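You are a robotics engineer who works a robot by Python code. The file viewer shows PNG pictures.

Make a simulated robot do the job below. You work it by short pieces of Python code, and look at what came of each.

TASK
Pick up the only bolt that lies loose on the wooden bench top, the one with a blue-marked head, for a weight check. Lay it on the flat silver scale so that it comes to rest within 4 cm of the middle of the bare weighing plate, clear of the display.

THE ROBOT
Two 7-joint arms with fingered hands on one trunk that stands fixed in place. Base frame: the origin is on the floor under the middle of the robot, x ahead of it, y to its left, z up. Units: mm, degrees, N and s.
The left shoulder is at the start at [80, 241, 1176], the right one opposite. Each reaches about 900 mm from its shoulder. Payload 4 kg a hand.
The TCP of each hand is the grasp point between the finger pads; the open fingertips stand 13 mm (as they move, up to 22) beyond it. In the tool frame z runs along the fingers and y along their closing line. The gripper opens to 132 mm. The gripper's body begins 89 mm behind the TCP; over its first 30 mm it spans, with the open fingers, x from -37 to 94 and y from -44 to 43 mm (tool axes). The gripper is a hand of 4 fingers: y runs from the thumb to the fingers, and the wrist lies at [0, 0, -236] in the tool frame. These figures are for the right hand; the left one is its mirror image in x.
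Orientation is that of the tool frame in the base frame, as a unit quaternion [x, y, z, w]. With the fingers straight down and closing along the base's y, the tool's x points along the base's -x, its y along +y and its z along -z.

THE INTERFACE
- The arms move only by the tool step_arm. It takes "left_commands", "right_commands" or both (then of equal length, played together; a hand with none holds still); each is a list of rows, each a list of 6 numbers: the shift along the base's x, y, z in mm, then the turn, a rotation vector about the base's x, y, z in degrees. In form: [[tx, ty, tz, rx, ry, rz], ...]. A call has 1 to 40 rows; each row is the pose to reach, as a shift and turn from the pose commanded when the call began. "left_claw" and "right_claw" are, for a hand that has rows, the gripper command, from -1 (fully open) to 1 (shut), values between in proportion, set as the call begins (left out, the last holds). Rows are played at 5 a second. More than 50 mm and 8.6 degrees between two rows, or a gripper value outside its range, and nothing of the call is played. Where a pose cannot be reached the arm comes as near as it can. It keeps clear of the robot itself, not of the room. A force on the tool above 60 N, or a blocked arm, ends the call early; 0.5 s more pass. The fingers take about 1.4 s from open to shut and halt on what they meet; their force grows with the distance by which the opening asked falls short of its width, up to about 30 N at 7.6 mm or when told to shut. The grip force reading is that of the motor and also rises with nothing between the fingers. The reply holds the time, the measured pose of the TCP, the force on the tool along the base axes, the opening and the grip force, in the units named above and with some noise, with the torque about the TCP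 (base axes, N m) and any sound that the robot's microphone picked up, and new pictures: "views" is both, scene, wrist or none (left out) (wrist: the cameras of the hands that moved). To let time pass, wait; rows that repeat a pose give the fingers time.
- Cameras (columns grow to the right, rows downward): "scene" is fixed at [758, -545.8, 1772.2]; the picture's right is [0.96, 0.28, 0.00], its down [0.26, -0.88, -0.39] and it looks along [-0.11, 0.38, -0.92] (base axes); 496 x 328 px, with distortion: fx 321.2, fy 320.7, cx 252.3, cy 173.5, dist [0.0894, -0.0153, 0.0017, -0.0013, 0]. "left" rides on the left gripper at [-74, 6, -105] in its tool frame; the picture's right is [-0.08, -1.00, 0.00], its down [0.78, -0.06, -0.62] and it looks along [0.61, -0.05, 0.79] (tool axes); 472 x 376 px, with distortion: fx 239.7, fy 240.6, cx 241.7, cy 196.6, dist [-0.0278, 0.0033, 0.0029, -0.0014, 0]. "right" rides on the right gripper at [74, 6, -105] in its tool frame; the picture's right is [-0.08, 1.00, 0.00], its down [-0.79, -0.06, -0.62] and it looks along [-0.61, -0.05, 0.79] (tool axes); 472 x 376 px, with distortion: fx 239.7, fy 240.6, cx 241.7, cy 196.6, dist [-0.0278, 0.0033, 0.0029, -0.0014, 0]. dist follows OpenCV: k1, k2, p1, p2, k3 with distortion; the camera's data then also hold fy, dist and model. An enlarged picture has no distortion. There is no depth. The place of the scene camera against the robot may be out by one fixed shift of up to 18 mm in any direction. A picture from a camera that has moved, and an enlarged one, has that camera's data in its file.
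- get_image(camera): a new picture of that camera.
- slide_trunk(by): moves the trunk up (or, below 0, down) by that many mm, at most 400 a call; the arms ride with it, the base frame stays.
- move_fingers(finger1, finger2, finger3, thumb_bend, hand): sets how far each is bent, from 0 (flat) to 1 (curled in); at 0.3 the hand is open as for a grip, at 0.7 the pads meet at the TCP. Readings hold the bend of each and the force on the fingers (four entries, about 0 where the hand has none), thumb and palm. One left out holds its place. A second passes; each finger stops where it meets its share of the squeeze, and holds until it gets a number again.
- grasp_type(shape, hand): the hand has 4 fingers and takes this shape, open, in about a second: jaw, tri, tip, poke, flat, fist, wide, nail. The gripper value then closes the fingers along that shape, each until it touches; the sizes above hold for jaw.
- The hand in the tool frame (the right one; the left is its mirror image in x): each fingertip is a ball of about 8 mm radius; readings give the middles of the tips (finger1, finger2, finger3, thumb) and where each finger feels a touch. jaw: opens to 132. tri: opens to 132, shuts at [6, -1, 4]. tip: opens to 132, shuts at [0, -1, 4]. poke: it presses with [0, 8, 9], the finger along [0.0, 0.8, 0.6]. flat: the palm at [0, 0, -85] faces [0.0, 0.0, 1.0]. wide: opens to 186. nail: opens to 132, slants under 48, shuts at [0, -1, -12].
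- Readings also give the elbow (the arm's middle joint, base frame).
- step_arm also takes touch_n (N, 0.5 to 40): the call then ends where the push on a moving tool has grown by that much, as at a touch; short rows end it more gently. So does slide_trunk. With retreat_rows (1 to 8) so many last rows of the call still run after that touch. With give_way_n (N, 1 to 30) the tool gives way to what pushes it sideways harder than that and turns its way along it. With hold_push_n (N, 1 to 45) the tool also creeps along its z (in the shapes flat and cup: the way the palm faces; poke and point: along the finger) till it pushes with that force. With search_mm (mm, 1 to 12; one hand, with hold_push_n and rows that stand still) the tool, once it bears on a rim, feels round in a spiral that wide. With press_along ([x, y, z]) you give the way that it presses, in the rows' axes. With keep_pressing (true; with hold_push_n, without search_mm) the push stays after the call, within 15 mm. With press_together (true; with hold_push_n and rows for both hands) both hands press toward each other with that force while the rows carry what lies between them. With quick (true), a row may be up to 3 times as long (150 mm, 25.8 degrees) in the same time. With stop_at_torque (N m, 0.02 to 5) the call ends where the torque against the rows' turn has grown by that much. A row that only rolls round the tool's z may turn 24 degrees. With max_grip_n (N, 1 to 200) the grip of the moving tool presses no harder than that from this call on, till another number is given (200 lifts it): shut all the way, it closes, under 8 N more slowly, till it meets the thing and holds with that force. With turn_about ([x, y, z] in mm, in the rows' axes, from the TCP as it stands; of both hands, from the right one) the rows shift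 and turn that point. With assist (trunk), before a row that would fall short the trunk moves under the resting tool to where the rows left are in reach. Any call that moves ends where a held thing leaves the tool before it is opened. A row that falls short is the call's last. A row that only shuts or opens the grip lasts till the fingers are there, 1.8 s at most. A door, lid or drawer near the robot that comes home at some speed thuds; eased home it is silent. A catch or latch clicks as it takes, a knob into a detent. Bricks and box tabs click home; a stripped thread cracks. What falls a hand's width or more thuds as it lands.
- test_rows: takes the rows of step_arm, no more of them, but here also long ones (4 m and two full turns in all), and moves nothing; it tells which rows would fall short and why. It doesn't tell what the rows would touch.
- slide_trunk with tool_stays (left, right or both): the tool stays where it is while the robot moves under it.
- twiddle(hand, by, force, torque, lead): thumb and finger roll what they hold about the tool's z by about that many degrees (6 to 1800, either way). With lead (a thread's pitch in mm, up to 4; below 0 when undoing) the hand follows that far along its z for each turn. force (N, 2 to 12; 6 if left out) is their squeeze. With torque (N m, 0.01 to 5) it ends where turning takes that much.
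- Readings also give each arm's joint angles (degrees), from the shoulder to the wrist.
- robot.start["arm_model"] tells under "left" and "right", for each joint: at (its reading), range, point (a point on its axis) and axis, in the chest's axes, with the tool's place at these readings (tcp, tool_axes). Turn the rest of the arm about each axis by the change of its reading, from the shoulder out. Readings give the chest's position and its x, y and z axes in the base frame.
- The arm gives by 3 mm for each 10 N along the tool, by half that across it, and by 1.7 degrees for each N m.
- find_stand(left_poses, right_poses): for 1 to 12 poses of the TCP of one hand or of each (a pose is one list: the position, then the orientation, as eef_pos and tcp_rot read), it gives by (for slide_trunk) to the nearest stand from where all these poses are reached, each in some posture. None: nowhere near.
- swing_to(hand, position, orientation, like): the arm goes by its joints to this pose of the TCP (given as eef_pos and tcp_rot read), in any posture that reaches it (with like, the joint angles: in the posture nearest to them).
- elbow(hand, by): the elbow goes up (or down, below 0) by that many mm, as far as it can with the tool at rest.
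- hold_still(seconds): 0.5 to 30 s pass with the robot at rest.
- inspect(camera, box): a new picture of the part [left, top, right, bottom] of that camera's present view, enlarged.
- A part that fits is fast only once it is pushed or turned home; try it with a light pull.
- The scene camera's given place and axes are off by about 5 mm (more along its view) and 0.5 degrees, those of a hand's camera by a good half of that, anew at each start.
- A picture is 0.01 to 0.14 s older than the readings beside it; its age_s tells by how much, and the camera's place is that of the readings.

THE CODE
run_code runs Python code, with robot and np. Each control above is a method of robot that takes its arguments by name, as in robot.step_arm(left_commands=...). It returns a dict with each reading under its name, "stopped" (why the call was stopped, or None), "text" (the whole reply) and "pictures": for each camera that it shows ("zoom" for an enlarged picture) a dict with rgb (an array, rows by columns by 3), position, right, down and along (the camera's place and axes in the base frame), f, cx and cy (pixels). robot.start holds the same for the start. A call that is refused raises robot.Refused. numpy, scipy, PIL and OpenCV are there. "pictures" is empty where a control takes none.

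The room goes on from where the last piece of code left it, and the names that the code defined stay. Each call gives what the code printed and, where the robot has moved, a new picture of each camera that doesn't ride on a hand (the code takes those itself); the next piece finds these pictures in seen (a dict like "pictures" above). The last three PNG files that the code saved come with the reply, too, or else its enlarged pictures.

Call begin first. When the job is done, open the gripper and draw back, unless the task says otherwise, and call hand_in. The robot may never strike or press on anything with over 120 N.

Request:
begin()

```text
The code runs in /workdir/runs/start0.
clock: 0.0
left_eef_pos: [460.5, 1.3, 1169.7]
left_tcp_rot: [0.0, 1.0, 0.0, 0.001]
left_contact_force: [-0.1, -0.7, -0.1]
left_torque: [0.01, 0.01, 0.0]
left_gripper_width: 132.0
left_grip_force: 0.0
left_shape: jaw
left_bend: [0.3, 0.3, 0.3, 0.3]
left_finger forces: [0.0, 0.0, 0.0, 0.0, 0.1, 0.0]
left_fingertips: [[-22.4, 73.8, 3.9], [0.2, 74.3, 4.9], [22.9, 73.4, 4.8], [-0.3, -75.8, 4.5]]
left_joint angles: [140.3, 13.4, 73.9, 91.5, 132.1, 86.3, -19.6]
left_elbow: [332.2, 290.6, 1404.9]
right_eef_pos: [497.0, -398.7, 1119.6]
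right_tcp_rot: [0.0, 1.0, 0.0, 0.0]
right_contact_force: [0.7, -0.5, 0.1]
right_torque: [0.04, -0.02, -0.04]
right_gripper_width: 132.0
right_grip_force: 0.0
right_shape: jaw
right_bend: [0.3, 0.3, 0.3, 0.3]
right_finger forces: [0.0, 0.0, 0.0, 0.0, 0.0, 0.0]
right_fingertips: [[22.7, 74.6, 4.2], [0.2, 74.4, 4.8], [-23.5, 73.5, 5.2], [-0.2, -74.6, 4.6]]
right_joint angles: [169.5, 36.0, 7.6, 97.7, 141.1, 71.3, 101.2]
right_elbow: [191.4, -441.0, 1434.1]
trunk travel left (down, up): [-190.0, 161.0]
chest position: [60.8, 0.5, 1177.8]
chest axes: [[0.9932, -0.0002, -0.1164], [0.0002, 1.0, 0.0], [0.1164, 0.0, 0.9932]]
at 0 s; pictures: scene
```

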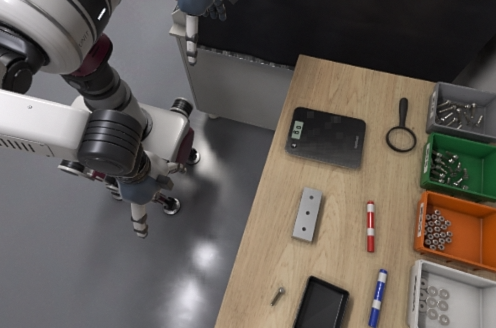

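```python
from PIL import Image
print(robot.start.keys())
for k,v in robot.start.items():
    if k not in ('pictures','text'): print(k, v)
p=robot.start['pictures']['scene']
print({k:v for k,v in p.items() if k!='rgb'})
z1=robot.inspect(camera='scene',box=[230,240,362,328])
Image.fromarray(z1['pictures']['zoom']['rgb']).save('a.png')
z2=robot.inspect(camera='scene',box=[260,85,410,185])
Image.fromarray(z2['pictures']['zoom']['rgb']).save('b.png')
z3=robot.inspect(camera='scene',box=[200,30,496,328])
Image.fromarray(z3['pictures']['zoom']['rgb']).save('c.png')
print({k:v for k,v in z1['pictures']['zoom'].items() if k!='rgb'})
```

```text
dict_keys(['stopped', 'text', 'clock', 'left_eef_pos', 'left_tcp_rot', 'left_contact_force', 'left_torque', 'left_gripper_width', 'left_grip_force', 'left_shape', 'left_bend', 'left_finger forces', 'left_fingertips', 'left_joint angles', 'left_elbow', 'right_eef_pos', 'right_tcp_rot', 'right_contact_force', 'right_torque', 'right_gripper_width', 'right_grip_force', 'right_shape', 'right_bend', 'right_finger forces', 'right_fingertips', 'right_joint angles', 'right_elbow', 'trunk travel left (down, up)', 'chest position', 'chest axes', 'pictures', 'arm_model'])
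stopped None
clock 0.0
left_eef_pos [460.5, 1.3, 1169.7]
left_tcp_rot [0.0, 1.0, 0.0, 0.001]
left_contact_force [-0.1, -0.7, -0.1]
left_torque [0.01, 0.01, 0.0]
left_gripper_width 132.0
left_grip_force 0.0
left_shape jaw
left_bend [0.3, 0.3, 0.3, 0.3]
left_finger forces [0.0, 0.0, 0.0, 0.0, 0.1, 0.0]
left_fingertips [[-22.4, 73.8, 3.9], [0.2, 74.3, 4.9], [22.9, 73.4, 4.8], [-0.3, -75.8, 4.5]]
left_joint angles [140.3, 13.4, 73.9, 91.5, 132.1, 86.3, -19.6]
left_elbow [332.2, 290.6, 1404.9]
right_eef_pos [497.0, -398.7, 1119.6]
right_tcp_rot [0.0, 1.0, 0.0, 0.0]
right_contact_force [0.7, -0.5, 0.1]
right_torque [0.04, -0.02, -0.04]
right_gripper_width 132.0
right_grip_force 0.0
right_shape jaw
right_bend [0.3, 0.3, 0.3, 0.3]
right_finger forces [0.0, 0.0, 0.0, 0.0, 0.0, 0.0]
right_fingertips [[22.7, 74.6, 4.2], [0.2, 74.4, 4.8], [-23.5, 73.5, 5.2], [-0.2, -74.6, 4.6]]
right_joint angles [169.5, 36.0, 7.6, 97.7, 141.1, 71.3, 101.2]
right_elbow [191.4, -441.0, 1434.1]
trunk travel left (down, up) [-190.0, 161.0]
chest position [60.8, 0.5, 1177.8]
chest axes [[0.9932, -0.0002, -0.1164], [0.0002, 1.0, 0.0], [0.1164, 0.0, 0.9932]]
arm_model {'left': {'at': [140.3, 13.43, 73.87, 91.52, 132.13, 86.27, -19.59], 'range': [[-66.0, 170.0], [-23.0, 147.0], [-147.0, 147.0], [2.0, 144.0], [-164.0, 164.0], [-115.0, 115.0], [-172.0, 172.0]], 'point': [[20.0, 170.2, 0.0], [20.0, 241.2, 0.0], [84.0, 265.1, 77.1], [244.1, 292.5, 256.7], [297.7, 203.5, 276.8], [370.9, 0.9, 271.3], [377.3, 0.9, 216.7]], 'axis': [[0.0, -1.0, 0.0], [-0.7694, 0.0, 0.6388], [-0.6213, -0.2323, -0.7483], [0.6979, 0.2702, -0.6633], [-0.3396, 0.9402, 0.0256], [0.9358, 0.335, 0.1097], [-0.1165, 0.0, 0.9932]], 'slides': [False, False, False, False, False, False, False], 'tcp': [398.4, 0.9, 36.5], 'tool_axes': [[-0.9932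, 0.0002, -0.1165], [0.0002, 1.0, 0.0], [0.1165, 0.0, -0.9932]]}, 'right': {'at': [169.45, 35.97, 7.61, 97.66, 141.1, 71.34, 101.24], 'range': [[-66.0, 170.0], [-23.0, 147.0], [-147.0, 147.0], [2.0, 144.0], [-164.0, 164.0], [-115.0, 115.0], [-172.0, 172.0]], 'point': [[20.0, -170.2, 0.0], [20.0, -241.2, 0.0], [35.3, -301.7, 81.9], [100.9, -439.5, 269.9], [206.7, -438.1, 272.2], [413.6, -398.3, 226.9], [419.9, -398.3, 172.3]], 'axis': [[0.0, -1.0, 0.0], [0.9831, 0.0, -0.183], [0.1481, -0.5873, 0.7957], [-0.0237, 0.8022, 0.5965], [0.9601, 0.1846, -0.2101], [-0.1934, 0.9809, -0.0221], [0.1158, 0.0005, -0.9933]], 'slides': [False, False, False, False, False, False, False], 'tcp': [440.9, -398.2, -7.9], 'tool_axes': [[-0.9933, 0.0003, -0.1158], [0.0002, 1.0, 0.0005], [0.1158, 0.0005, -0.9933]]}}
{'position': array([ 758. , -545.8, 1772.2]), 'right': array([0.9601, 0.2798, 0.    ]), 'down': array([ 0.2575, -0.8834, -0.3915]), 'along': array([-0.1095,  0.3758, -0.9202]), 'f': 321.2, 'cx': 252.3, 'cy': 173.5, 'fy': 320.7, 'dist': array([ 0.0894, -0.0153,  0.0017, -0.0013,  0.    ]), 'model': 'radial', 'age_s': 0.092}
{'position': array([ 758. , -545.8, 1772.2]), 'right': array([0.9601, 0.2798, 0.    ]), 'down': array([ 0.2575, -0.8834, -0.3915]), 'along': array([-0.1095,  0.3758, -0.9202]), 'f': 1214.8, 'cx': 84.9, 'cy': -248.5, 'age_s': 0.092}
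at 0 s; pictures: a.png, b.png, c.png
```

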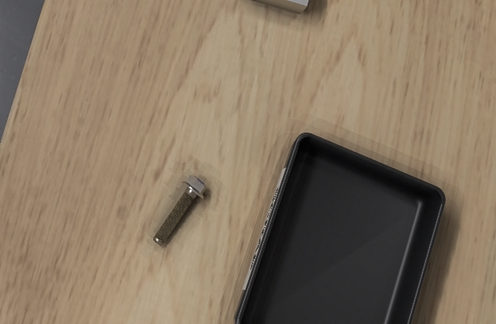

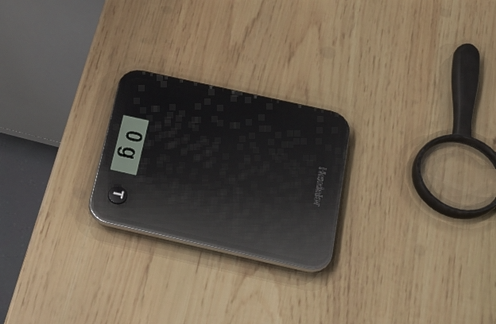

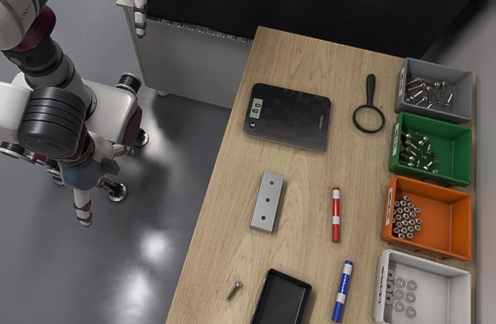

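```python
import cv2
from scipy.spatial.transform import Rotation as R
def ray(p,u,v):
    fx=p['f']; fy=p.get('fy',fx)
    K=np.array([[fx,0,p['cx']],[0,fy,p['cy']],[0,0,1.]])
    d=np.array(p.get('dist',np.zeros(5)),float)
    x,y=cv2.undistortPoints(np.array([[[u,v]]],float),K,d)[0,0]
    r=np.array(p['along'])+x*np.array(p['right'])+y*np.array(p['down'])
    return np.array(p['position'],float), r/np.linalg.norm(r)
def onz(p,u,v,z):
    o,r=ray(p,u,v); return o+r*(z-o[2])/r[2]
def proj(p,X):
    d=np.array(X,float)-p['position']
    c=np.array([d@p['right'],d@p['down'],d@p['along']])
    fx=p['f']; fy=p.get('fy',fx)
    K=np.array([[fx,0,p['cx']],[0,fy,p['cy']],[0,0,1.]])
    uv,_=cv2.projectPoints(c.reshape(1,1,3),np.zeros(3),np.zeros(3),K,np.array(p.get('dist',np.zeros(5)),float))
    return uv[0,0]
def tri(obs):
    A=np.zeros((3,3));b=np.zeros(3);rs=[]
    for p,u,v in obs:
        o,r=ray(p,u,v);M=np.eye(3)-np.outer(r,r);A+=M;b+=M@o;rs.append((o,M))
    X=np.linalg.solve(A,b)
    return X,[round(float(np.linalg.norm(M@(X-o))),1) for o,M in rs]
def save(p,name,s=1):
    im=Image.fromarray(p['rgb'])
    if s!=1: im=im.resize((int(im.width*s),int(im.height*s)),Image.LANCZOS)
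    im.save(name)
S0=robot.start['pictures']['scene']
Zb=z1['pictures']['zoom'];Zs=z2['pictures']['zoom']
r=robot.get_image(camera='right');R0=r['pictures']['right'];save(R0,'a.png',2)
l=robot.get_image(camera='left');L0=l['pictures']['left'];save(L0,'b.png',2)
print({k:v for k,v in R0.items() if k!='rgb'})
print({k:v for k,v in L0.items() if k!='rgb'})
z=robot.inspect(camera='scene',box=[258,280,302,312]);save(z['pictures']['zoom'],'c.png',2)
for zz in (750,800,850,900): print(onz(S0,278,296,zz),onz(S0,326,138,zz))
```

```text
{'position': array([ 424. , -393.2, 1225.7]), 'right': array([0.0773, 0.997 , 0.0018]), 'down': array([ 0.7839, -0.0619,  0.6178]), 'along': array([ 0.616 , -0.0464, -0.7864]), 'f': 239.7, 'cx': 241.7, 'cy': 196.6, 'fy': 240.6, 'dist': array([-0.0278,  0.0033,  0.0029, -0.0014,  0.    ]), 'model': 'radial', 'age_s': 0.029}
{'position': array([ 534.3,    6. , 1274.5]), 'right': array([ 0.0773, -0.997 , -0.0016]), 'down': array([-0.7849, -0.0619,  0.6165]), 'along': array([-0.6148, -0.0463, -0.7874]), 'f': 239.7, 'cx': 241.7, 'cy': 196.6, 'fy': 240.6, 'dist': array([-0.0278,  0.0033,  0.0029, -0.0014,  0.    ]), 'model': 'radial', 'age_s': 0.04}
[ 818.68925931 -483.21708456  750.        ] [852.92514795  80.2628     750.        ]
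[ 815.7206984  -486.27827197  800.        ] [848.28196913  49.63949732 800.        ]
[ 812.75213748 -489.33945938  850.        ] [843.6387903   19.01619464 850.        ]
[ 809.78357657 -492.40064679  900.        ] [838.99561147 -11.60710804 900.        ]
at 0 s; pictures: a.png, b.png, c.png
```

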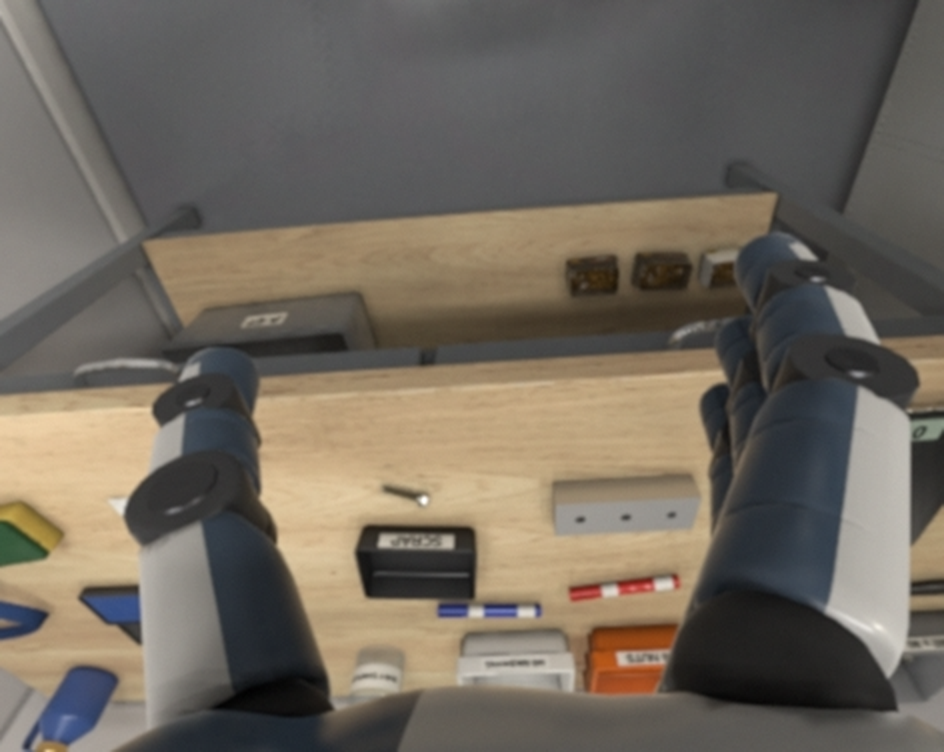

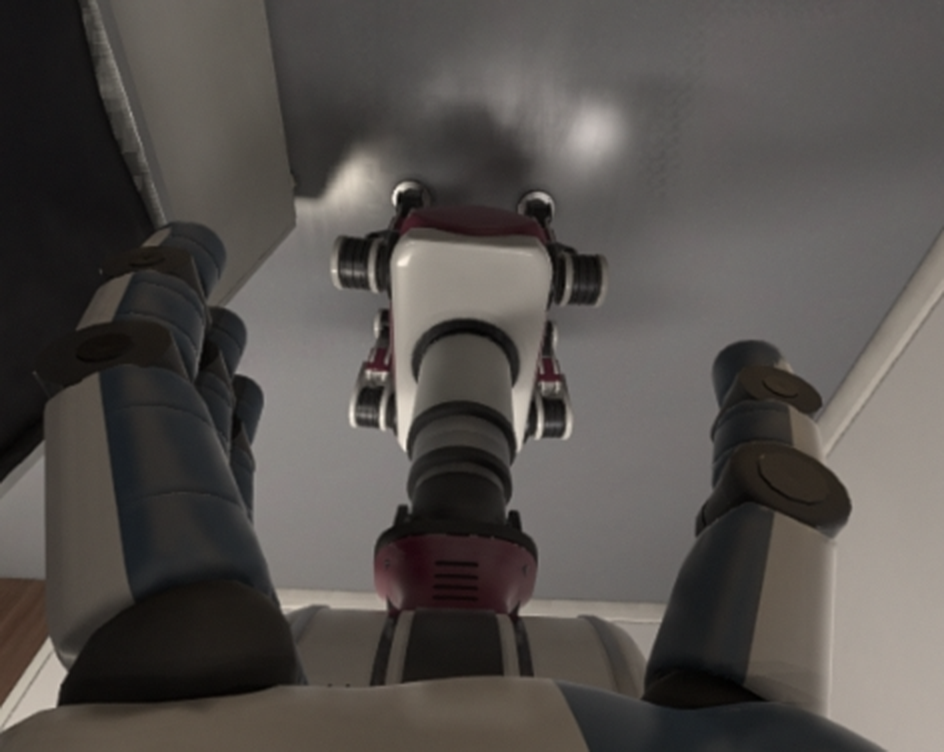

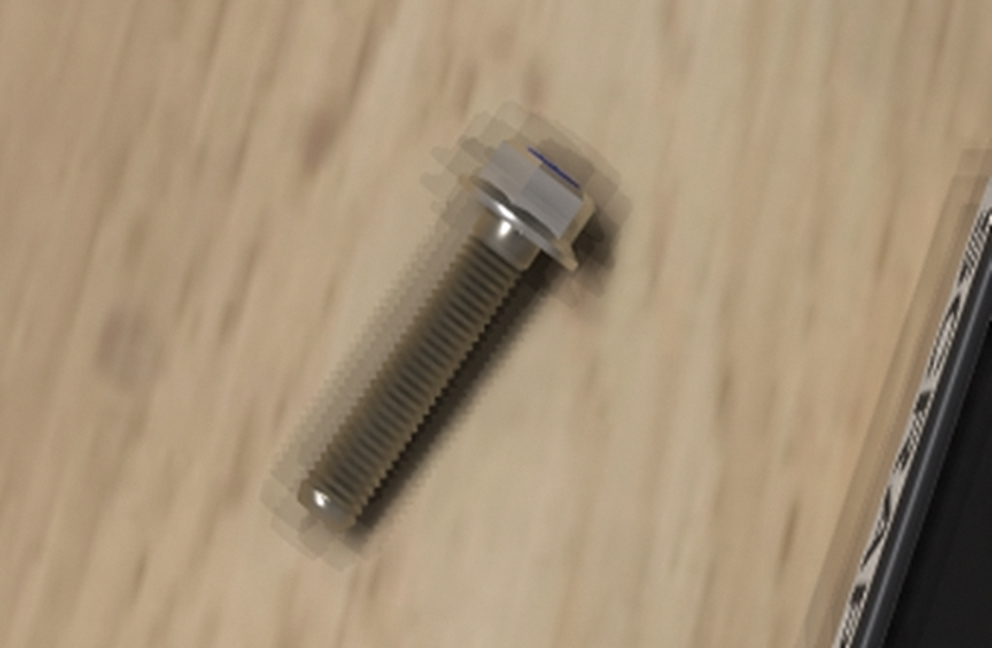

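```python
Zc=z['pictures']['zoom']
zr=robot.inspect(camera='right',box=[170,225,250,289]);Zr=zr['pictures']['zoom'];save(Zr,'a.png',2)
print(tri([(Zc,540/2,195/2),(R0,423/2,498/2)]))
print(tri([(Zc,325/2,510/2),(R0,385/2,488/2)]))
print(tri([(S0,309,197),(R0,672/2,515/2)]))
print(tri([(S0,304,229),(R0,580/2,520/2)]))
```

```text
(array([ 814.36221773, -480.40823227,  900.07490101]), [5.8, 5.8])
(array([ 798.94244215, -520.06469201,  896.53765942]), [3.7, 3.7])
(array([ 828.20720442, -229.49427487,  926.39952614]), [4.8, 4.8])
(array([ 833.92817757, -320.2505154 ,  922.59212245]), [5.3, 5.3])
at 0 s; pictures: a.png
```

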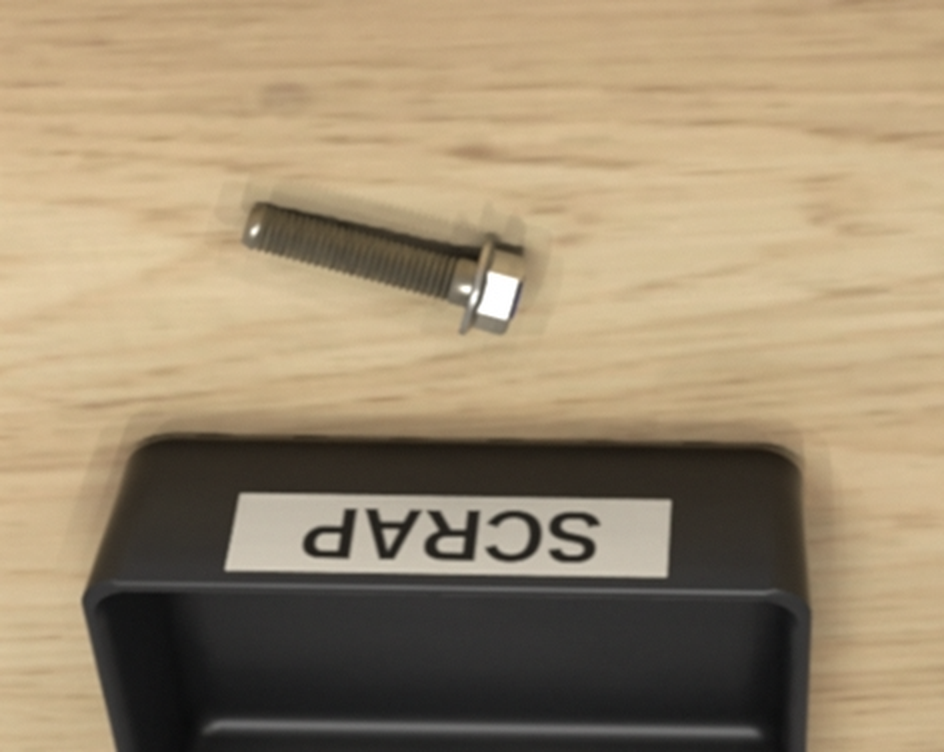

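```python
def show(r,h='right'):
    print('stop',r['stopped'],'pos',r[h+'_eef_pos'],'rot',r[h+'_tcp_rot'],'F',r[h+'_contact_force'],'w',r[h+'_gripper_width'],'g',r[h+'_grip_force'])
    print('  tips',r[h+'_fingertips'],'ff',r[h+'_finger forces'],'J',r[h+'_joint angles'],'elb',r[h+'_elbow'])
r=robot.grasp_type(shape='nail',hand='right');show(r)
for c in (0.0,0.4,0.6):
    r=robot.step_arm(right_commands=[[0]*6]*5,right_claw=c);show(r)
def qyaw(a): return (R.from_euler('z',a,degrees=True)*R.from_quat([0,1,0,0])).as_quat().tolist()
for a in (69,-111):
    print(a,robot.find_stand(right_poses=[[807,-500,900]+qyaw(a),[807,-500,1000]+qyaw(a),[850,-10,920]+qyaw(a),[850,-10,1000]+qyaw(a)])['text'])
    print(robot.test_rows(right_commands=[[250,-100,-60,0,0,a],[310,-100,-220,0,0,a],[310,-100,-100,0,0,a],[350,390,-100,0,0,a],[350,390,-200,0,0,a]])['text'])
r=robot.get_image(camera='right');save(r['pictures']['right'],'a.png',2)
```

```text
stop None pos [497.1, -398.6, 1119.6] rot [0.0, 1.0, 0.0, 0.0] F [0.8, 0.2, 0.7] w 132.1 g 0.2
  tips [[22.8, 99.2, -9.0], [0.2, 74.4, 4.8], [-23.5, 98.4, -8.5], [0.3, -75.5, 2.8]] ff [0.1, 0.1, 0.0, 0.0, 0.0, 0.1] J [169.5, 36.0, 7.6, 97.7, 141.1, 71.3, 101.2] elb [191.4, -441.0, 1434.1]
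stop None pos [497.1, -398.6, 1119.6] rot [0.0, 1.0, 0.0, 0.0] F [-0.3, -1.1, 0.2] w 66.2 g 0.1
  tips [[23.4, 98.3, -7.9], [0.0, 40.6, 1.5], [-23.4, 98.1, -8.2], [-0.1, -41.9, -0.1]] ff [0.0, 0.1, 0.0, 0.0, 0.0, 0.0] J [169.5, 36.0, 7.6, 97.7, 141.1, 71.3, 101.2] elb [191.1, -438.3, 1437.2]
stop None pos [497.1, -398.6, 1119.6] rot [0.0, 1.0, 0.0, 0.0] F [0.3, -0.6, 0.5] w 37.9 g 0.0
  tips [[23.3, 97.1, -7.6], [-0.7, 27.2, -11.0], [-23.0, 96.8, -7.9], [-0.5, -30.8, -12.5]] ff [0.0, 0.1, 0.1, 0.0, 0.1, 0.1] J [169.5, 36.0, 7.6, 97.7, 141.1, 71.3, 101.2] elb [191.1, -438.3, 1437.2]
stop None pos [497.1, -398.6, 1119.6] rot [0.0, 1.0, 0.0, 0.0] F [-0.2, 0.5, -0.6] w 26.0 g 0.1
  tips [[23.2, 101.6, -11.4], [-0.3, 20.8, -10.9], [-22.6, 101.1, -10.3], [0.4, -22.7, -13.1]] ff [0.1, 0.1, 0.0, 0.1, 0.0, 0.0] J [169.5, 36.0, 7.6, 97.7, 141.1, 71.3, 101.2] elb [191.1, -438.3, 1437.2]
69 by: None
right hand would fall short: row 1, 2, 3, 4, 5 (row 1: the arm is stretched; short by 67.0 mm and 16.0 degrees; no clear posture reaches the last pose from here; with assist the robot looks for a place from which the rows are in reach)
right fingertips at the last pose, as now bent (base frame): [[745.0, 7.0, 931.0], [828.0, -1.0, 930.0], [761.0, 50.0, 931.0], [869.0, -16.0, 932.0]]
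-111 by: None
right hand would fall short: row 1, 2, 3, 4, 5 (row 1: the arm is stretched; short by 66.0 mm and 26.0 degrees; no clear posture reaches the last pose from here; with assist the robot looks for a place from which the rows are in reach)
right fingertips at the last pose, as now bent (base frame): [[950.0, -23.0, 931.0], [867.0, -16.0, 930.0], [933.0, -66.0, 931.0], [826.0, 0.0, 932.0]]
at 7 s; pictures: scene, a.png
```

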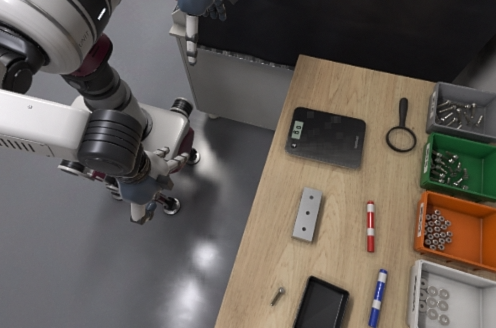

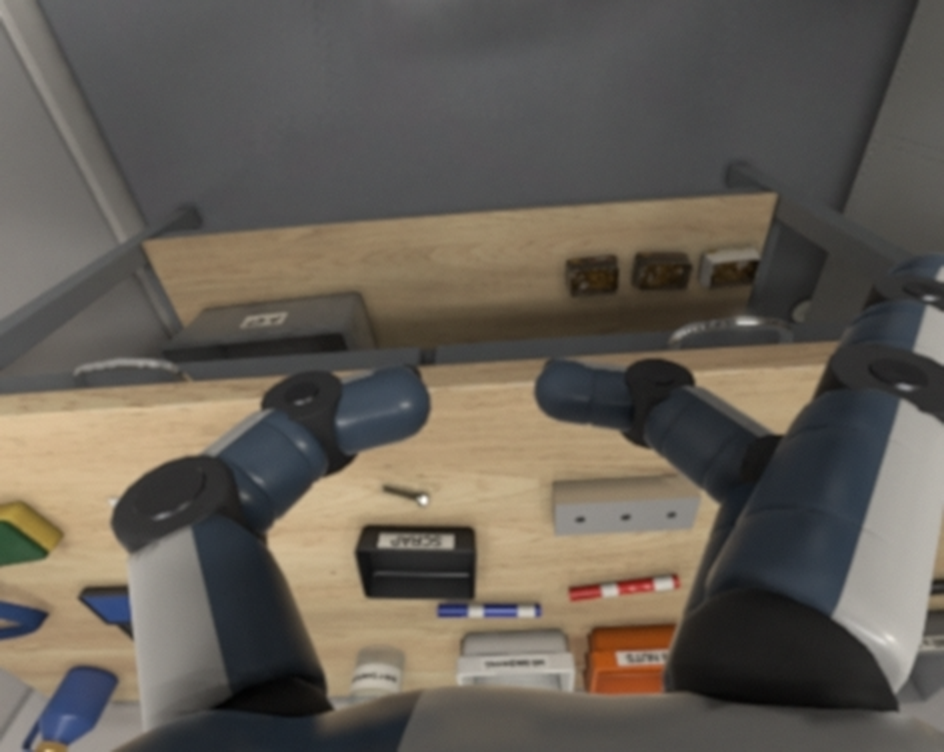

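```python
def ori(yaw,tilt=0,az=-20):
    # lean fingers outward toward azimuth az
    a=np.radians(az); ax=np.array([np.sin(a),-np.cos(a),0])
    return R.from_rotvec(ax*np.radians(tilt))*R.from_euler('z',yaw,degrees=True)*R.from_quat([0,1,0,0])
print(ori(0,30,0).as_matrix())
for name,P,az in (('bolt',[807,-500,895],-20),('scale',[850,-10,915],17)):
  for yaw in (69,-21,-111,159):
    out=[]
    for t in (0,5,10,15,20,25,30,40,50):
        r=robot.find_stand(right_poses=[P+ori(yaw,t,az).as_quat().tolist()])
        out.append((t,r.get('by')))
    print(name,yaw,out)
print(r)
```

```text
[[-0.8660254  0.         0.5      ]
 [ 0.         1.         0.       ]
 [-0.5        0.        -0.8660254]]
bolt 69 [(0, None), (5, None), (10, None), (15, None), (20, None), (25, -100.0), (30, -100.0), (40, -100.0), (50, -100.0)]
bolt -21 [(0, None), (5, None), (10, None), (15, None), (20, None), (25, -100.0), (30, -100.0), (40, -100.0), (50, -100.0)]
bolt -111 [(0, None), (5, None), (10, None), (15, None), (20, None), (25, -100.0), (30, -100.0), (40, -100.0), (50, -100.0)]
bolt 159 [(0, None), (5, None), (10, None), (15, None), (20, None), (25, -100.0), (30, -100.0), (40, -100.0), (50, -100.0)]
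scale 69 [(0, None), (5, None), (10, None), (15, None), (20, None), (25, None), (30, -100.0), (40, -100.0), (50, -100.0)]
scale -21 [(0, None), (5, None), (10, None), (15, None), (20, None), (25, None), (30, -100.0), (40, -100.0), (50, None)]
scale -111 [(0, None), (5, None), (10, None), (15, None), (20, None), (25, None), (30, -100.0), (40, -100.0), (50, -100.0)]
scale 159 [(0, None), (5, None), (10, None), (15, None), (20, None), (25, None), (30, -100.0), (40, -100.0), (50, -100.0)]
{'stopped': None, 'text': 'by: -100.0', 'by': -100.0, 'pictures': {}}
at 7 s; pictures: scene
```

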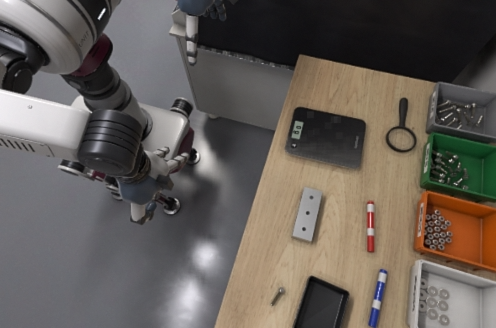

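```python
r=robot.slide_trunk(by=-100);print(r['text'])
```

```text
clock: 9.3
left_eef_pos: [458.3, 0.3, 1068.9]
left_tcp_rot: [-0.001, 1.0, 0.002, 0.0]
left_contact_force: [-0.6, 0.5, -0.2]
left_torque: [0.01, 0.0, -0.02]
left_gripper_width: 132.0
left_grip_force: 0.0
left_shape: jaw
left_bend: [0.3, 0.3, 0.3, 0.3]
left_finger forces: [0.0, 0.1, 0.0, 0.0, 0.0, 0.0]
left_fingertips: [[-22.4, 73.8, 3.9], [0.2, 74.3, 4.9], [22.9, 73.4, 4.8], [-0.3, -75.8, 4.5]]
left_joint angles: [154.4, 17.0, 84.5, 102.9, 130.6, 88.9, -6.5]
left_elbow: [399.8, 311.8, 1289.6]
right_eef_pos: [497.3, -398.6, 1022.0]
right_tcp_rot: [-0.001, 1.0, 0.002, 0.003]
right_contact_force: [-0.3, -1.2, -0.9]
right_torque: [0.0, 0.0, -0.02]
right_gripper_width: 26.1
right_grip_force: 0.1
right_shape: nail
right_bend: [0.02, 0.68, 0.02, 0.5]
right_finger forces: [0.0, 0.1, 0.1, 0.0, 0.0, 0.1]
right_fingertips: [[23.2, 101.6, -11.4], [-0.3, 20.8, -10.9], [-22.6, 101.1, -10.3], [0.4, -23.6, -12.2]]
right_joint angles: [170.8, 71.2, 54.0, 110.7, 112.7, 102.6, 126.3]
right_elbow: [235.4, -558.6, 1174.1]
trunk travel left (down, up): [-90.0, 261.0]
chest position: [129.1, 0.8, 1077.2]
chest axes: [[0.9243, 0.0, -0.3817], [0.0, 1.0, 0.0002], [0.3817, -0.0002, 0.9243]]
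at 9 s; pictures: scene
```

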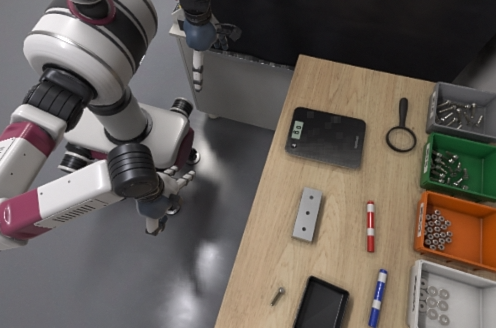

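```python
def state():
    return robot.hold_still(seconds=0.5)
st=state()
def rowto(P,Rt,st,h='right'):
    d=np.array(P)-np.array(st[h+'_eef_pos'])
    rv=(Rt*R.from_quat(st[h+'_tcp_rot']).inv()).as_rotvec(degrees=True)
    return list(d)+list(rv)
for yaw in (69,-21,-111):
  for t in (5,10,15,20,25):
    rr=robot.test_rows(right_commands=[rowto([700,-460,1020],ori(yaw,t),st),rowto([807,-500,895],ori(yaw,t),st)])
    print(yaw,t,rr['text'].split('\n')[0], robot.find_stand(right_poses=[[807,-500,895]+ori(yaw,t).as_quat().tolist()])['by'])
```

```text
69 5 right hand would fall short: row 2 (row 2: the arm is stretched; short by 42.0 mm and 0.0 degrees; the last pose is in reach with the trunk moved by -50.0 mm; with assist the robot looks for a place from which the rows are in reach) None
69 10 right hand would fall short: row 2 (row 2: the arm is stretched; short by 7.0 mm and 0.0 degrees; the last pose is in reach with the trunk moved by -50.0 mm; with assist the robot looks for a place from which the rows are in reach) None
69 15 every row is in reach None
69 20 every row is in reach None
69 25 every row is in reach 0.0
-21 5 right hand would fall short: row 2 (row 2: the arm is stretched; short by 46.0 mm and 0.0 degrees; the last pose is in reach with the trunk moved by -50.0 mm; with assist the robot looks for a place from which the rows are in reach) None
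-21 10 right hand would fall short: row 2 (row 2: the arm is stretched; short by 12.0 mm and 0.0 degrees; the last pose is in reach with the trunk moved by -50.0 mm; with assist the robot looks for a place from which the rows are in reach) None
-21 15 every row is in reach None
-21 20 every row is in reach None
-21 25 every row is in reach 0.0
-111 5 right hand would fall short: row 1, 2 (row 1: joint 1, 7 at its end (1 is at the shoulder); short by 80.0 mm and 42.0 degrees; the last pose is in reach with the trunk moved by -50.0 mm; with assist the robot looks for a place from which the rows are in reach) None
-111 10 right hand would fall short: row 1, 2 (row 1: joint 1, 7 at its end (1 is at the shoulder); short by 88.0 mm and 47.0 degrees; the last pose is in reach with the trunk moved by -50.0 mm; with assist the robot looks for a place from which the rows are in reach) None
-111 15 right hand would fall short: row 1, 2 (row 1: joint 1, 7 at its end (1 is at the shoulder); short by 93.0 mm and 50.0 degrees; another posture of the arm reaches the last pose; with assist the robot looks for a place from which the rows are in reach) None
-111 20 right hand would fall short: row 1, 2 (row 1: joint 1, 7 at its end (1 is at the shoulder); short by 97.0 mm and 52.0 degrees; another posture of the arm reaches the last pose; with assist the robot looks for a place from which the rows are in reach) None
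-111 25 right hand would fall short: row 1, 2 (row 1: joint 1, 7 at its end (1 is at the shoulder); short by 99.0 mm and 53.0 degrees; another posture of the arm reaches the last pose; with assist the robot looks for a place from which the rows are in reach) 0.0
at 10 s; pictures: scene
```

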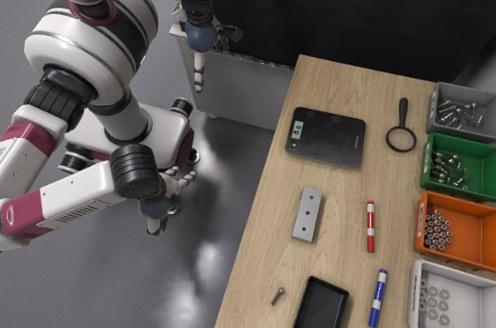

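```python
def cur(r,h='right'): return np.array(r[h+'_eef_pos']),R.from_quat(r[h+'_tcp_rot'])
def move(P=None,Rt=None,h='right',step=30,astep=6,hold=1,test=True,**kw):
    global st
    p0,r0=cur(st,h)
    d=np.zeros(3) if P is None else np.array(P,float)-p0
    rv=np.zeros(3) if Rt is None else (Rt*r0.inv()).as_rotvec(degrees=True)
    n=max(1,int(np.ceil(max(np.linalg.norm(d)/step,np.linalg.norm(rv)/astep))))
    rows=[list(d*i/n)+list(rv*i/n) for i in range(1,n+1)]
    rows+= [rows[-1]]*hold
    if test:
        t=robot.test_rows(**{h+'_commands':rows})['text']
        if not t.startswith('every'):
            print('NOT MOVED:',t);return None
    st=robot.step_arm(**{h+'_commands':rows},**kw);show(st,h);return st
move([500,160,1130],h='left')
move([580,-420,1100],ori(30,0))
st=robot.slide_trunk(by=-70);print(st['text'])
for t in (0,5,10):
    rr=robot.test_rows(right_commands=[rowto([750,-480,1020],ori(69,t+10),st),rowto([807,-500,890],ori(69,t),st),rowto([807,-500,960],ori(69,t),st)])
    print(t,rr['text'].split('\n')[0])
    rr=robot.test_rows(right_commands=[rowto([750,-480,1020],ori(69,t+10),st),rowto([750,-100,1020],ori(107,t+10,17),st),rowto([850,-10,915],ori(107,t,17),st)])
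    print(t,rr['text'].split('\n')[0])
```

```text
stop stopped in row 3 (left hand): the arm was blocked (forearm on something outside); the commanded pose is now the measured one pos [469.9, 38.5, 1084.6] rot [0.0, 1.0, 0.001, -0.001] F [-0.3, -0.3, 0.1] w 132.0 g 0.1
  tips [[-22.4, 73.8, 3.9], [0.2, 74.3, 4.9], [22.9, 73.4, 4.8], [-0.3, -75.8, 4.5]] ff [0.0, 0.0, 0.0, 0.1, 0.0, 0.1] J [155.1, 22.7, 84.7, 103.8, 130.8, 92.2, -10.1] elb [392.6, 345.3, 1290.0]
stop None pos [579.9, -422.4, 1098.4] rot [-0.259, 0.966, -0.001, 0.0] F [-0.4, 1.1, -0.1] w 26.1 g 0.1
  tips [[23.2, 101.6, -11.4], [-0.3, 20.8, -10.9], [-22.6, 101.1, -10.3], [0.4, -23.6, -12.2]] ff [0.0, 0.0, 0.1, 0.0, 0.0, 0.0] J [158.8, 57.0, 66.8, 82.1, 111.8, 110.0, 83.9] elb [301.0, -516.2, 1216.4]
clock: 13.7
left_eef_pos: [475.5, 37.9, 1066.2]
left_tcp_rot: [0.0, 1.0, 0.002, -0.012]
left_contact_force: [0.5, 0.8, -0.6]
left_torque: [-0.04, 0.04, -0.01]
left_gripper_width: 132.0
left_grip_force: 0.1
left_shape: jaw
left_bend: [0.3, 0.3, 0.3, 0.3]
left_finger forces: [0.1, 0.0, 0.0, 0.0, 0.0, 0.0]
left_fingertips: [[-22.4, 73.8, 3.9], [0.2, 74.3, 4.9], [22.9, 73.4, 4.8], [-0.3, -75.8, 4.5]]
left_joint angles: [155.6, 22.7, 84.6, 104.5, 130.8, 91.9, -9.7]
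left_elbow: [402.3, 344.6, 1278.4]
right_eef_pos: [586.2, -421.1, 1079.2]
right_tcp_rot: [-0.256, 0.967, 0.001, -0.009]
right_contact_force: [0.5, 0.3, -0.2]
right_torque: [0.02, 0.06, -0.02]
right_gripper_width: 26.1
right_grip_force: 0.0
right_shape: nail
right_bend: [0.02, 0.68, 0.02, 0.5]
right_finger forces: [0.0, 0.0, 0.1, 0.0, 0.1, 0.0]
right_fingertips: [[23.2, 101.6, -11.4], [-0.3, 20.8, -10.9], [-22.6, 101.1, -10.3], [0.4, -23.6, -12.2]]
right_joint angles: [162.4, 57.2, 63.5, 83.5, 113.2, 108.9, 84.2]
right_elbow: [304.6, -516.0, 1209.4]
the left forearm leant on something, up to 25 N
trunk travel left (down, up): [-79.0, 272.0]
chest position: [137.5, -0.3, 1068.3]
chest axes: [[0.9114, 0.0, -0.4115], [0.0, 1.0, 0.0002], [0.4115, -0.0001, 0.9114]]
stops so far: 2
stopped: the arm was blocked (no touch is felt); the commanded pose is now the measured one
0 right hand would fall short: row 2, 3 (row 2: the arm is stretched; short by 65.0 mm and 4.0 degrees; no clear posture reaches the last pose from here; it does with the tool turned by [-11.0, -28.0, 0.0] degrees about the base axes; with assist the robot looks for a place from which the rows are in reach)
0 right hand would fall short: row 3 (row 3: the arm is stretched; short by 85.0 mm and 5.0 degrees; no clear posture reaches the last pose from here; it does with the tool turned by [9.0, -29.0, 0.0] degrees about the base axes; with assist the robot looks for a place from which the rows are in reach)
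5 right hand would fall short: row 2, 3 (row 2: the arm is stretched; short by 28.0 mm and 2.0 degrees; no clear posture reaches the last pose from here; it does with the tool turned by [-11.0, -28.0, 0.0] degrees about the base axes; with assist the robot looks for a place from which the rows are in reach)
5 right hand would fall short: row 3 (row 3: the arm is stretched; short by 62.0 mm and 4.0 degrees; no clear posture reaches the last pose from here; it does with the tool turned by [9.0, -29.0, 0.0] degrees about the base axes; with assist the robot looks for a place from which the rows are in reach)
10 right hand would fall short: row 3 (row 3: the arm is stretched; short by 33.0 mm and 0.0 degrees; the last pose is in reach with the trunk moved by -50.0 mm; with assist the robot looks for a place from which the rows are in reach)
10 right hand would fall short: row 3 (row 3: the arm is stretched; short by 39.0 mm and 2.0 degrees; no clear posture reaches the last pose from here; it does with the tool turned by [9.0, -29.0, 0.0] degrees about the base axes; with assist the robot looks for a place from which the rows are in reach)
at 14 s; pictures: scene
```

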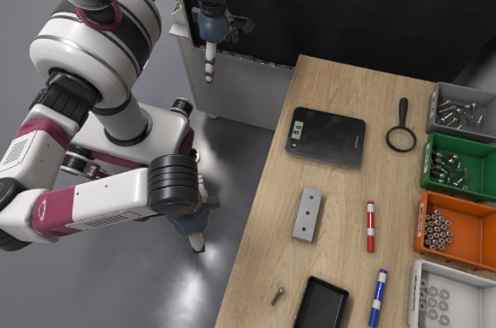

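```python
p,_=cur(st,'left')
r=move(p+[-5,-60,0],h='left',step=15)
print(st['text'])
l=robot.get_image(camera='left');save(l['pictures']['left'],'a.png',2)
z=robot.inspect(camera='scene',box=[120,0,340,145]);save(z['pictures']['zoom'],'b.png',2)
```

```text
stop None pos [468.7, -21.9, 1068.7] rot [0.001, 1.0, 0.003, -0.011] F [-0.4, -0.2, -0.2] w 132.0 g 0.0
  tips [[-22.4, 73.8, 3.9], [0.2, 74.3, 4.9], [22.9, 73.4, 4.8], [-0.3, -75.8, 4.5]] ff [0.1, 0.0, 0.0, 0.1, 0.1, 0.0] J [155.5, 13.0, 85.3, 97.6, 131.7, 90.5, -7.1] elb [411.4, 288.4, 1285.4]
clock: 15.1
left_eef_pos: [468.7, -21.9, 1068.7]
left_tcp_rot: [0.001, 1.0, 0.003, -0.011]
left_contact_force: [-0.4, -0.2, -0.2]
left_torque: [0.0, 0.01, -0.03]
left_gripper_width: 132.0
left_grip_force: 0.0
left_shape: jaw
left_bend: [0.3, 0.3, 0.3, 0.3]
left_finger forces: [0.1, 0.0, 0.0, 0.1, 0.1, 0.0]
left_fingertips: [[-22.4, 73.8, 3.9], [0.2, 74.3, 4.9], [22.9, 73.4, 4.8], [-0.3, -75.8, 4.5]]
left_joint angles: [155.5, 13.0, 85.3, 97.6, 131.7, 90.5, -7.1]
left_elbow: [411.4, 288.4, 1285.4]
right_eef_pos: [583.6, -420.8, 1081.3]
right_tcp_rot: [-0.258, 0.966, 0.001, -0.007]
right_contact_force: [0.8, 0.0, -0.1]
right_torque: [0.04, -0.02, -0.01]
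right_gripper_width: 26.1
right_grip_force: 0.1
right_shape: nail
right_bend: [0.02, 0.68, 0.02, 0.5]
right_finger forces: [0.0, 0.0, 0.0, 0.0, 0.1, 0.0]
right_fingertips: [[23.2, 101.6, -11.4], [-0.3, 20.8, -10.9], [-22.6, 101.1, -10.3], [0.4, -23.6, -12.2]]
right_joint angles: [162.5, 57.2, 63.6, 83.5, 113.2, 108.9, 84.2]
right_elbow: [301.8, -514.5, 1210.5]
left joints allow a turn about the tool's z of: [180.0, -190.0]
the left forearm leant on something, up to 5 N
trunk travel left (down, up): [-79.0, 272.0]
chest position: [134.9, 0.3, 1068.8]
chest axes: [[0.9128, 0.0002, -0.4084], [-0.0001, 1.0, 0.0003], [0.4084, -0.0003, 0.9128]]
stops so far: 2
at 15 s; pictures: scene, a.png, b.png
```

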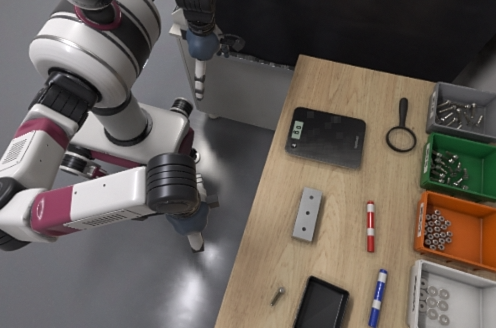

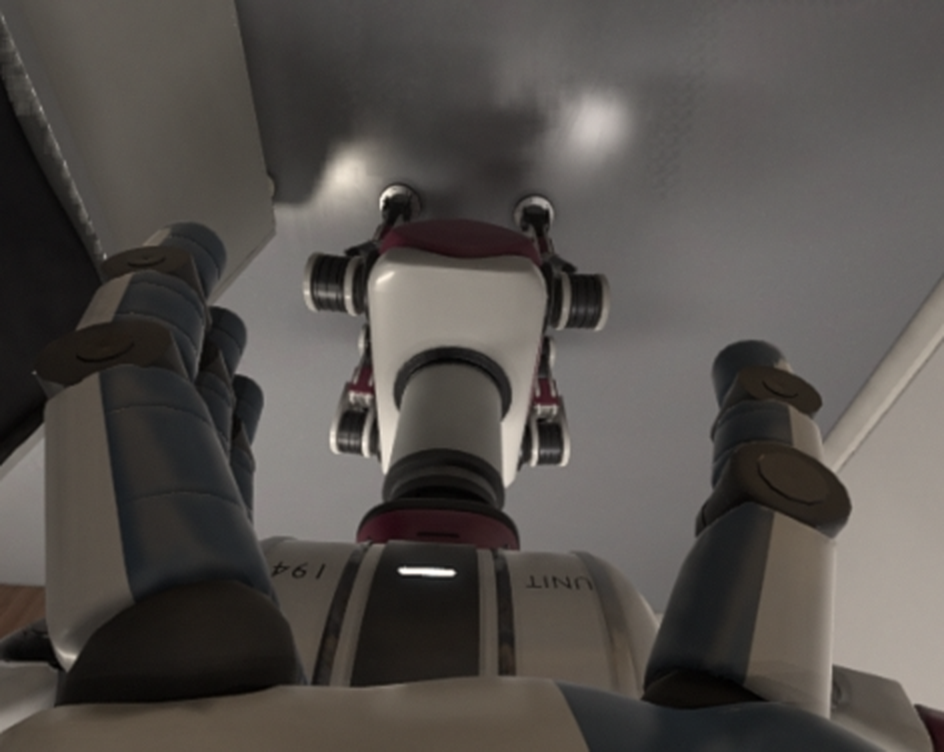

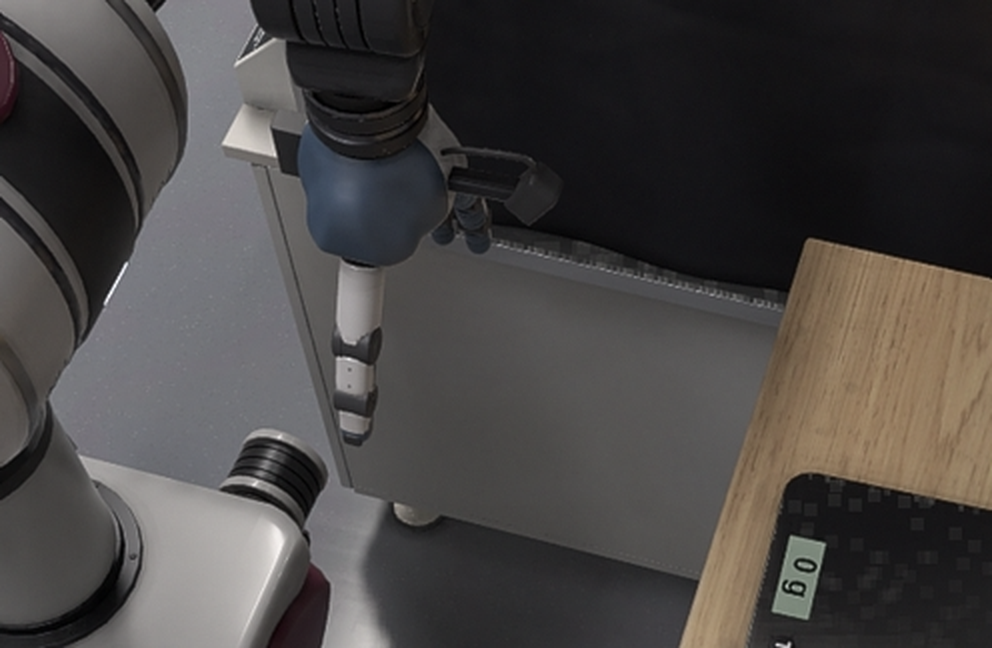

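```python
_move=move
def extra(r):
    for ln in r['text'].split('\n'):
        if any(k in ln for k in ('leant','stopped','sound','heard','touch','thud','click','fell','short')): print('  !!',ln)
def move(*a,ok=False,**k):
    r=_move(*a,**k)
    if r is None: raise RuntimeError('not reachable')
    extra(r)
    if (r['stopped'] and not ok) or 'leant' in r['text']: raise RuntimeError('stopped')
    return r
st=robot.grasp_type(shape='fist',hand='left');extra(st)
for i in range(3):
    st=robot.slide_trunk(by=-22);extra(st)
    print(st['chest position'],st['left_elbow'],st['left_eef_pos'],st['left_joint angles'],st['right_eef_pos'],st['right_elbow'],st['trunk travel left (down, up)'])
    if st['stopped'] or 'leant' in st['text'] or st['left_elbow'][1]>305: break
for t in (0,5,10):
    rr=robot.test_rows(right_commands=[rowto([750,-480,1020],ori(69,t+10),st),rowto([807,-500,890],ori(69,t),st),rowto([807,-500,960],ori(69,t),st)])
    print(t,rr['text'].split('\n')[0])
    rr=robot.test_rows(right_commands=[rowto([750,-480,1020],ori(69,t+10),st),rowto([750,-100,1020],ori(107,t+10,17),st),rowto([850,-10,915],ori(107,t,17),st)])
    print(t,rr['text'].split('\n')[0])
```

```text
[152.8, 0.9, 1047.7] [433.0, 294.8, 1256.2] [467.7, -20.0, 1044.4] [157.9, 13.7, 88.8, 100.7, 130.6, 91.3, -3.1] [583.9, -420.3, 1057.0] [303.4, -520.2, 1183.2] [-57.0, 294.0]
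[171.6, 0.0, 1021.5] [448.2, 293.6, 1230.2] [468.2, -22.7, 1023.4] [163.0, 13.9, 91.5, 102.8, 131.2, 92.0, 0.1] [584.4, -421.1, 1038.1] [321.1, -529.4, 1139.6] [-35.0, 316.0]
[186.5, 0.2, 1000.7] [463.0, 294.8, 1209.4] [467.3, -21.1, 1002.9] [166.4, 14.2, 93.4, 104.8, 131.5, 92.2, 2.6] [590.7, -420.4, 1001.4] [336.0, -538.4, 1105.2] [-13.0, 338.0]
0 right hand would fall short: row 2, 3 (row 2: the arm is stretched; short by 18.0 mm and 1.0 degrees; no clear posture reaches the last pose from here; it does with the tool turned by [-11.0, -28.0, 0.0] degrees about the base axes; with assist the robot looks for a place from which the rows are in reach)
0 right hand would fall short: row 3 (row 3: the arm is stretched; short by 59.0 mm and 4.0 degrees; no clear posture reaches the last pose from here; it does with the tool turned by [9.0, -29.0, 0.0] degrees about the base axes; with assist the robot looks for a place from which the rows are in reach)
5 right hand would fall short: row 3 (row 3: the arm is stretched; short by 21.0 mm and 0.0 degrees; no clear posture reaches the last pose from here; it does with the tool turned by [-5.0, -14.0, 0.0] degrees about the base axes; with assist the robot looks for a place from which the rows are in reach)
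5 right hand would fall short: row 3 (row 3: the arm is stretched; short by 33.0 mm and 2.0 degrees; no clear posture reaches the last pose from here; it does with the tool turned by [9.0, -29.0, 0.0] degrees about the base axes; with assist the robot looks for a place from which the rows are in reach)
10 every row is in reach
10 right hand would fall short: row 3 (row 3: the arm is stretched; short by 8.0 mm and 0.0 degrees; no clear posture reaches the last pose from here; it does with the tool turned by [4.0, -14.0, 0.0] degrees about the base axes; with assist the robot looks for a place from which the rows are in reach)
at 20 s; pictures: scene
```

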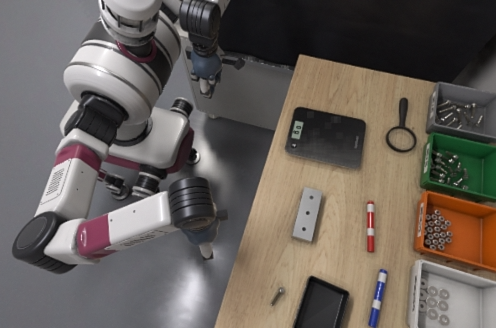

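```python
for zz in (890,900):
    print('z',zz)
    print(' tray bottom',onz(Zr,150/2,437/2,zz),onz(Zr,780/2,447/2,zz))
    print(' bolt',onz(Zr,248/2,226/2,zz+5),onz(Zr,522/2,292/2,zz+11))
    print(' edge',onz(S0,215,328,zz),onz(S0,300,55,zz),onz(R0,450/2,388/2,zz))
print('tray rim',tri([(Zb,303,135),(Zr,805/2,600/2)]))
move([620,-440,1040],ori(69,15))
for sh in ('tip','tri','jaw'):
    st=robot.grasp_type(shape=sh,hand='right')
    for c in (0.4,0.55,0.7,0.85):
        st=robot.step_arm(right_commands=[[0]*6]*3,right_claw=c)
        print(sh,c,st['right_gripper_width'],st['right_fingertips'],st['right_bend'])
        if c==0.55:
            save(robot.get_image(camera='right')['pictures']['right'],sh+'.png',2)
```

```text
z 890
 tray bottom [ 864.10153014 -561.00991924  890.        ] [ 876.88718676 -440.38578169  890.        ]
 bolt [ 799.56729248 -527.47436899  895.        ] [ 813.97929252 -480.32370126  901.        ]
 edge [ 680.50897335 -603.28368406  890.        ] [687.05076802 293.94834389 890.        ] [ 678.83261527 -441.94825557  890.        ]
z 900
 tray bottom [ 850.99156499 -556.01111319  900.        ] [ 863.39635605 -438.98018795  900.        ]
 bolt [ 788.21055549 -523.41406149  905.        ] [ 801.9688431  -477.64049518  911.        ]
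 edge [ 681.38735723 -602.63208937  900.        ] [687.85499872 284.42954607 900.        ] [ 671.2415335  -440.49611808  900.        ]
tray rim (array([ 873.76975467, -430.81372142,  927.29639543]), [4.2, 4.2])
stop None pos [619.5, -441.0, 1038.6] rot [-0.561, 0.817, -0.108, 0.077] F [0.0, 0.5, -0.2] w 26.1 g 0.1
  tips [[23.2, 101.6, -11.4], [-0.3, 20.8, -10.9], [-22.6, 101.1, -10.3], [0.4, -23.6, -12.2]] ff [0.1, 0.1, 0.0, 0.0, 0.0, 0.0] J [161.2, 67.0, 92.4, 96.0, 96.0, 113.1, 49.7] elb [331.8, -542.0, 1085.2]
tip 0.4 39.8 [[23.5, 98.1, -8.1], [0.4, 28.0, 4.7], [-23.0, 98.2, -8.1], [-0.3, -29.2, 4.3]] [0.05, 0.58, 0.05, 0.58]
tip 0.55 29.3 [[23.3, 99.8, -9.9], [-0.1, 21.7, 5.0], [-23.3, 100.3, -9.6], [-0.5, -24.2, 3.4]] [0.02, 0.61, 0.02, 0.61]
tip 0.7 18.6 [[22.3, 102.4, -11.1], [-0.1, 18.4, 5.7], [-23.2, 102.0, -11.3], [0.1, -19.2, 4.6]] [0.02, 0.64, 0.02, 0.64]
tip 0.85 9.5 [[23.0, 101.8, -10.2], [0.3, 13.2, 4.7], [-23.2, 102.0, -11.3], [0.6, -14.2, 3.2]] [0.02, 0.67, 0.02, 0.67]
tri 0.4 40.0 [[23.2, 27.0, 5.5], [-0.2, 26.4, 4.5], [-23.1, 100.6, -11.1], [-0.1, -30.5, 3.2]] [0.58, 0.58, 0.01, 0.58]
tri 0.55 29.0 [[22.9, 22.8, 5.8], [-0.5, 21.9, 4.1], [-23.6, 100.3, -10.5], [-0.3, -25.1, 4.4]] [0.61, 0.61, 0.02, 0.61]
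tri 0.7 19.6 [[22.6, 17.7, 4.9], [0.4, 17.7, 4.2], [-23.2, 98.1, -7.9], [-0.8, -19.3, 2.8]] [0.64, 0.64, 0.05, 0.64]
tri 0.85 8.7 [[23.3, 11.9, 5.6], [0.2, 11.5, 5.0], [-22.7, 101.4, -12.9], [0.5, -13.1, 3.6]] [0.68, 0.67, 0.02, 0.68]
jaw 0.4 39.9 [[22.9, 27.1, 4.6], [0.6, 27.2, 4.8], [-22.6, 28.0, 4.9], [0.2, -28.6, 3.6]] [0.58, 0.58, 0.58, 0.58]
jaw 0.55 29.3 [[23.0, 23.0, 4.8], [-0.4, 23.3, 4.5], [-23.3, 23.2, 4.8], [0.9, -24.6, 2.4]] [0.61, 0.61, 0.61, 0.61]
jaw 0.7 19.5 [[23.7, 17.8, 4.6], [-0.1, 18.2, 5.0], [-22.9, 17.2, 5.5], [-0.3, -19.0, 2.8]] [0.64, 0.64, 0.64, 0.64]
jaw 0.85 10.3 [[22.7, 13.0, 5.8], [-0.9, 12.8, 6.1], [-22.4, 12.5, 4.5], [-0.5, -14.6, 2.2]] [0.67, 0.67, 0.67, 0.67]
at 46 s; pictures: scene, tip.png, tri.png, jaw.png
```

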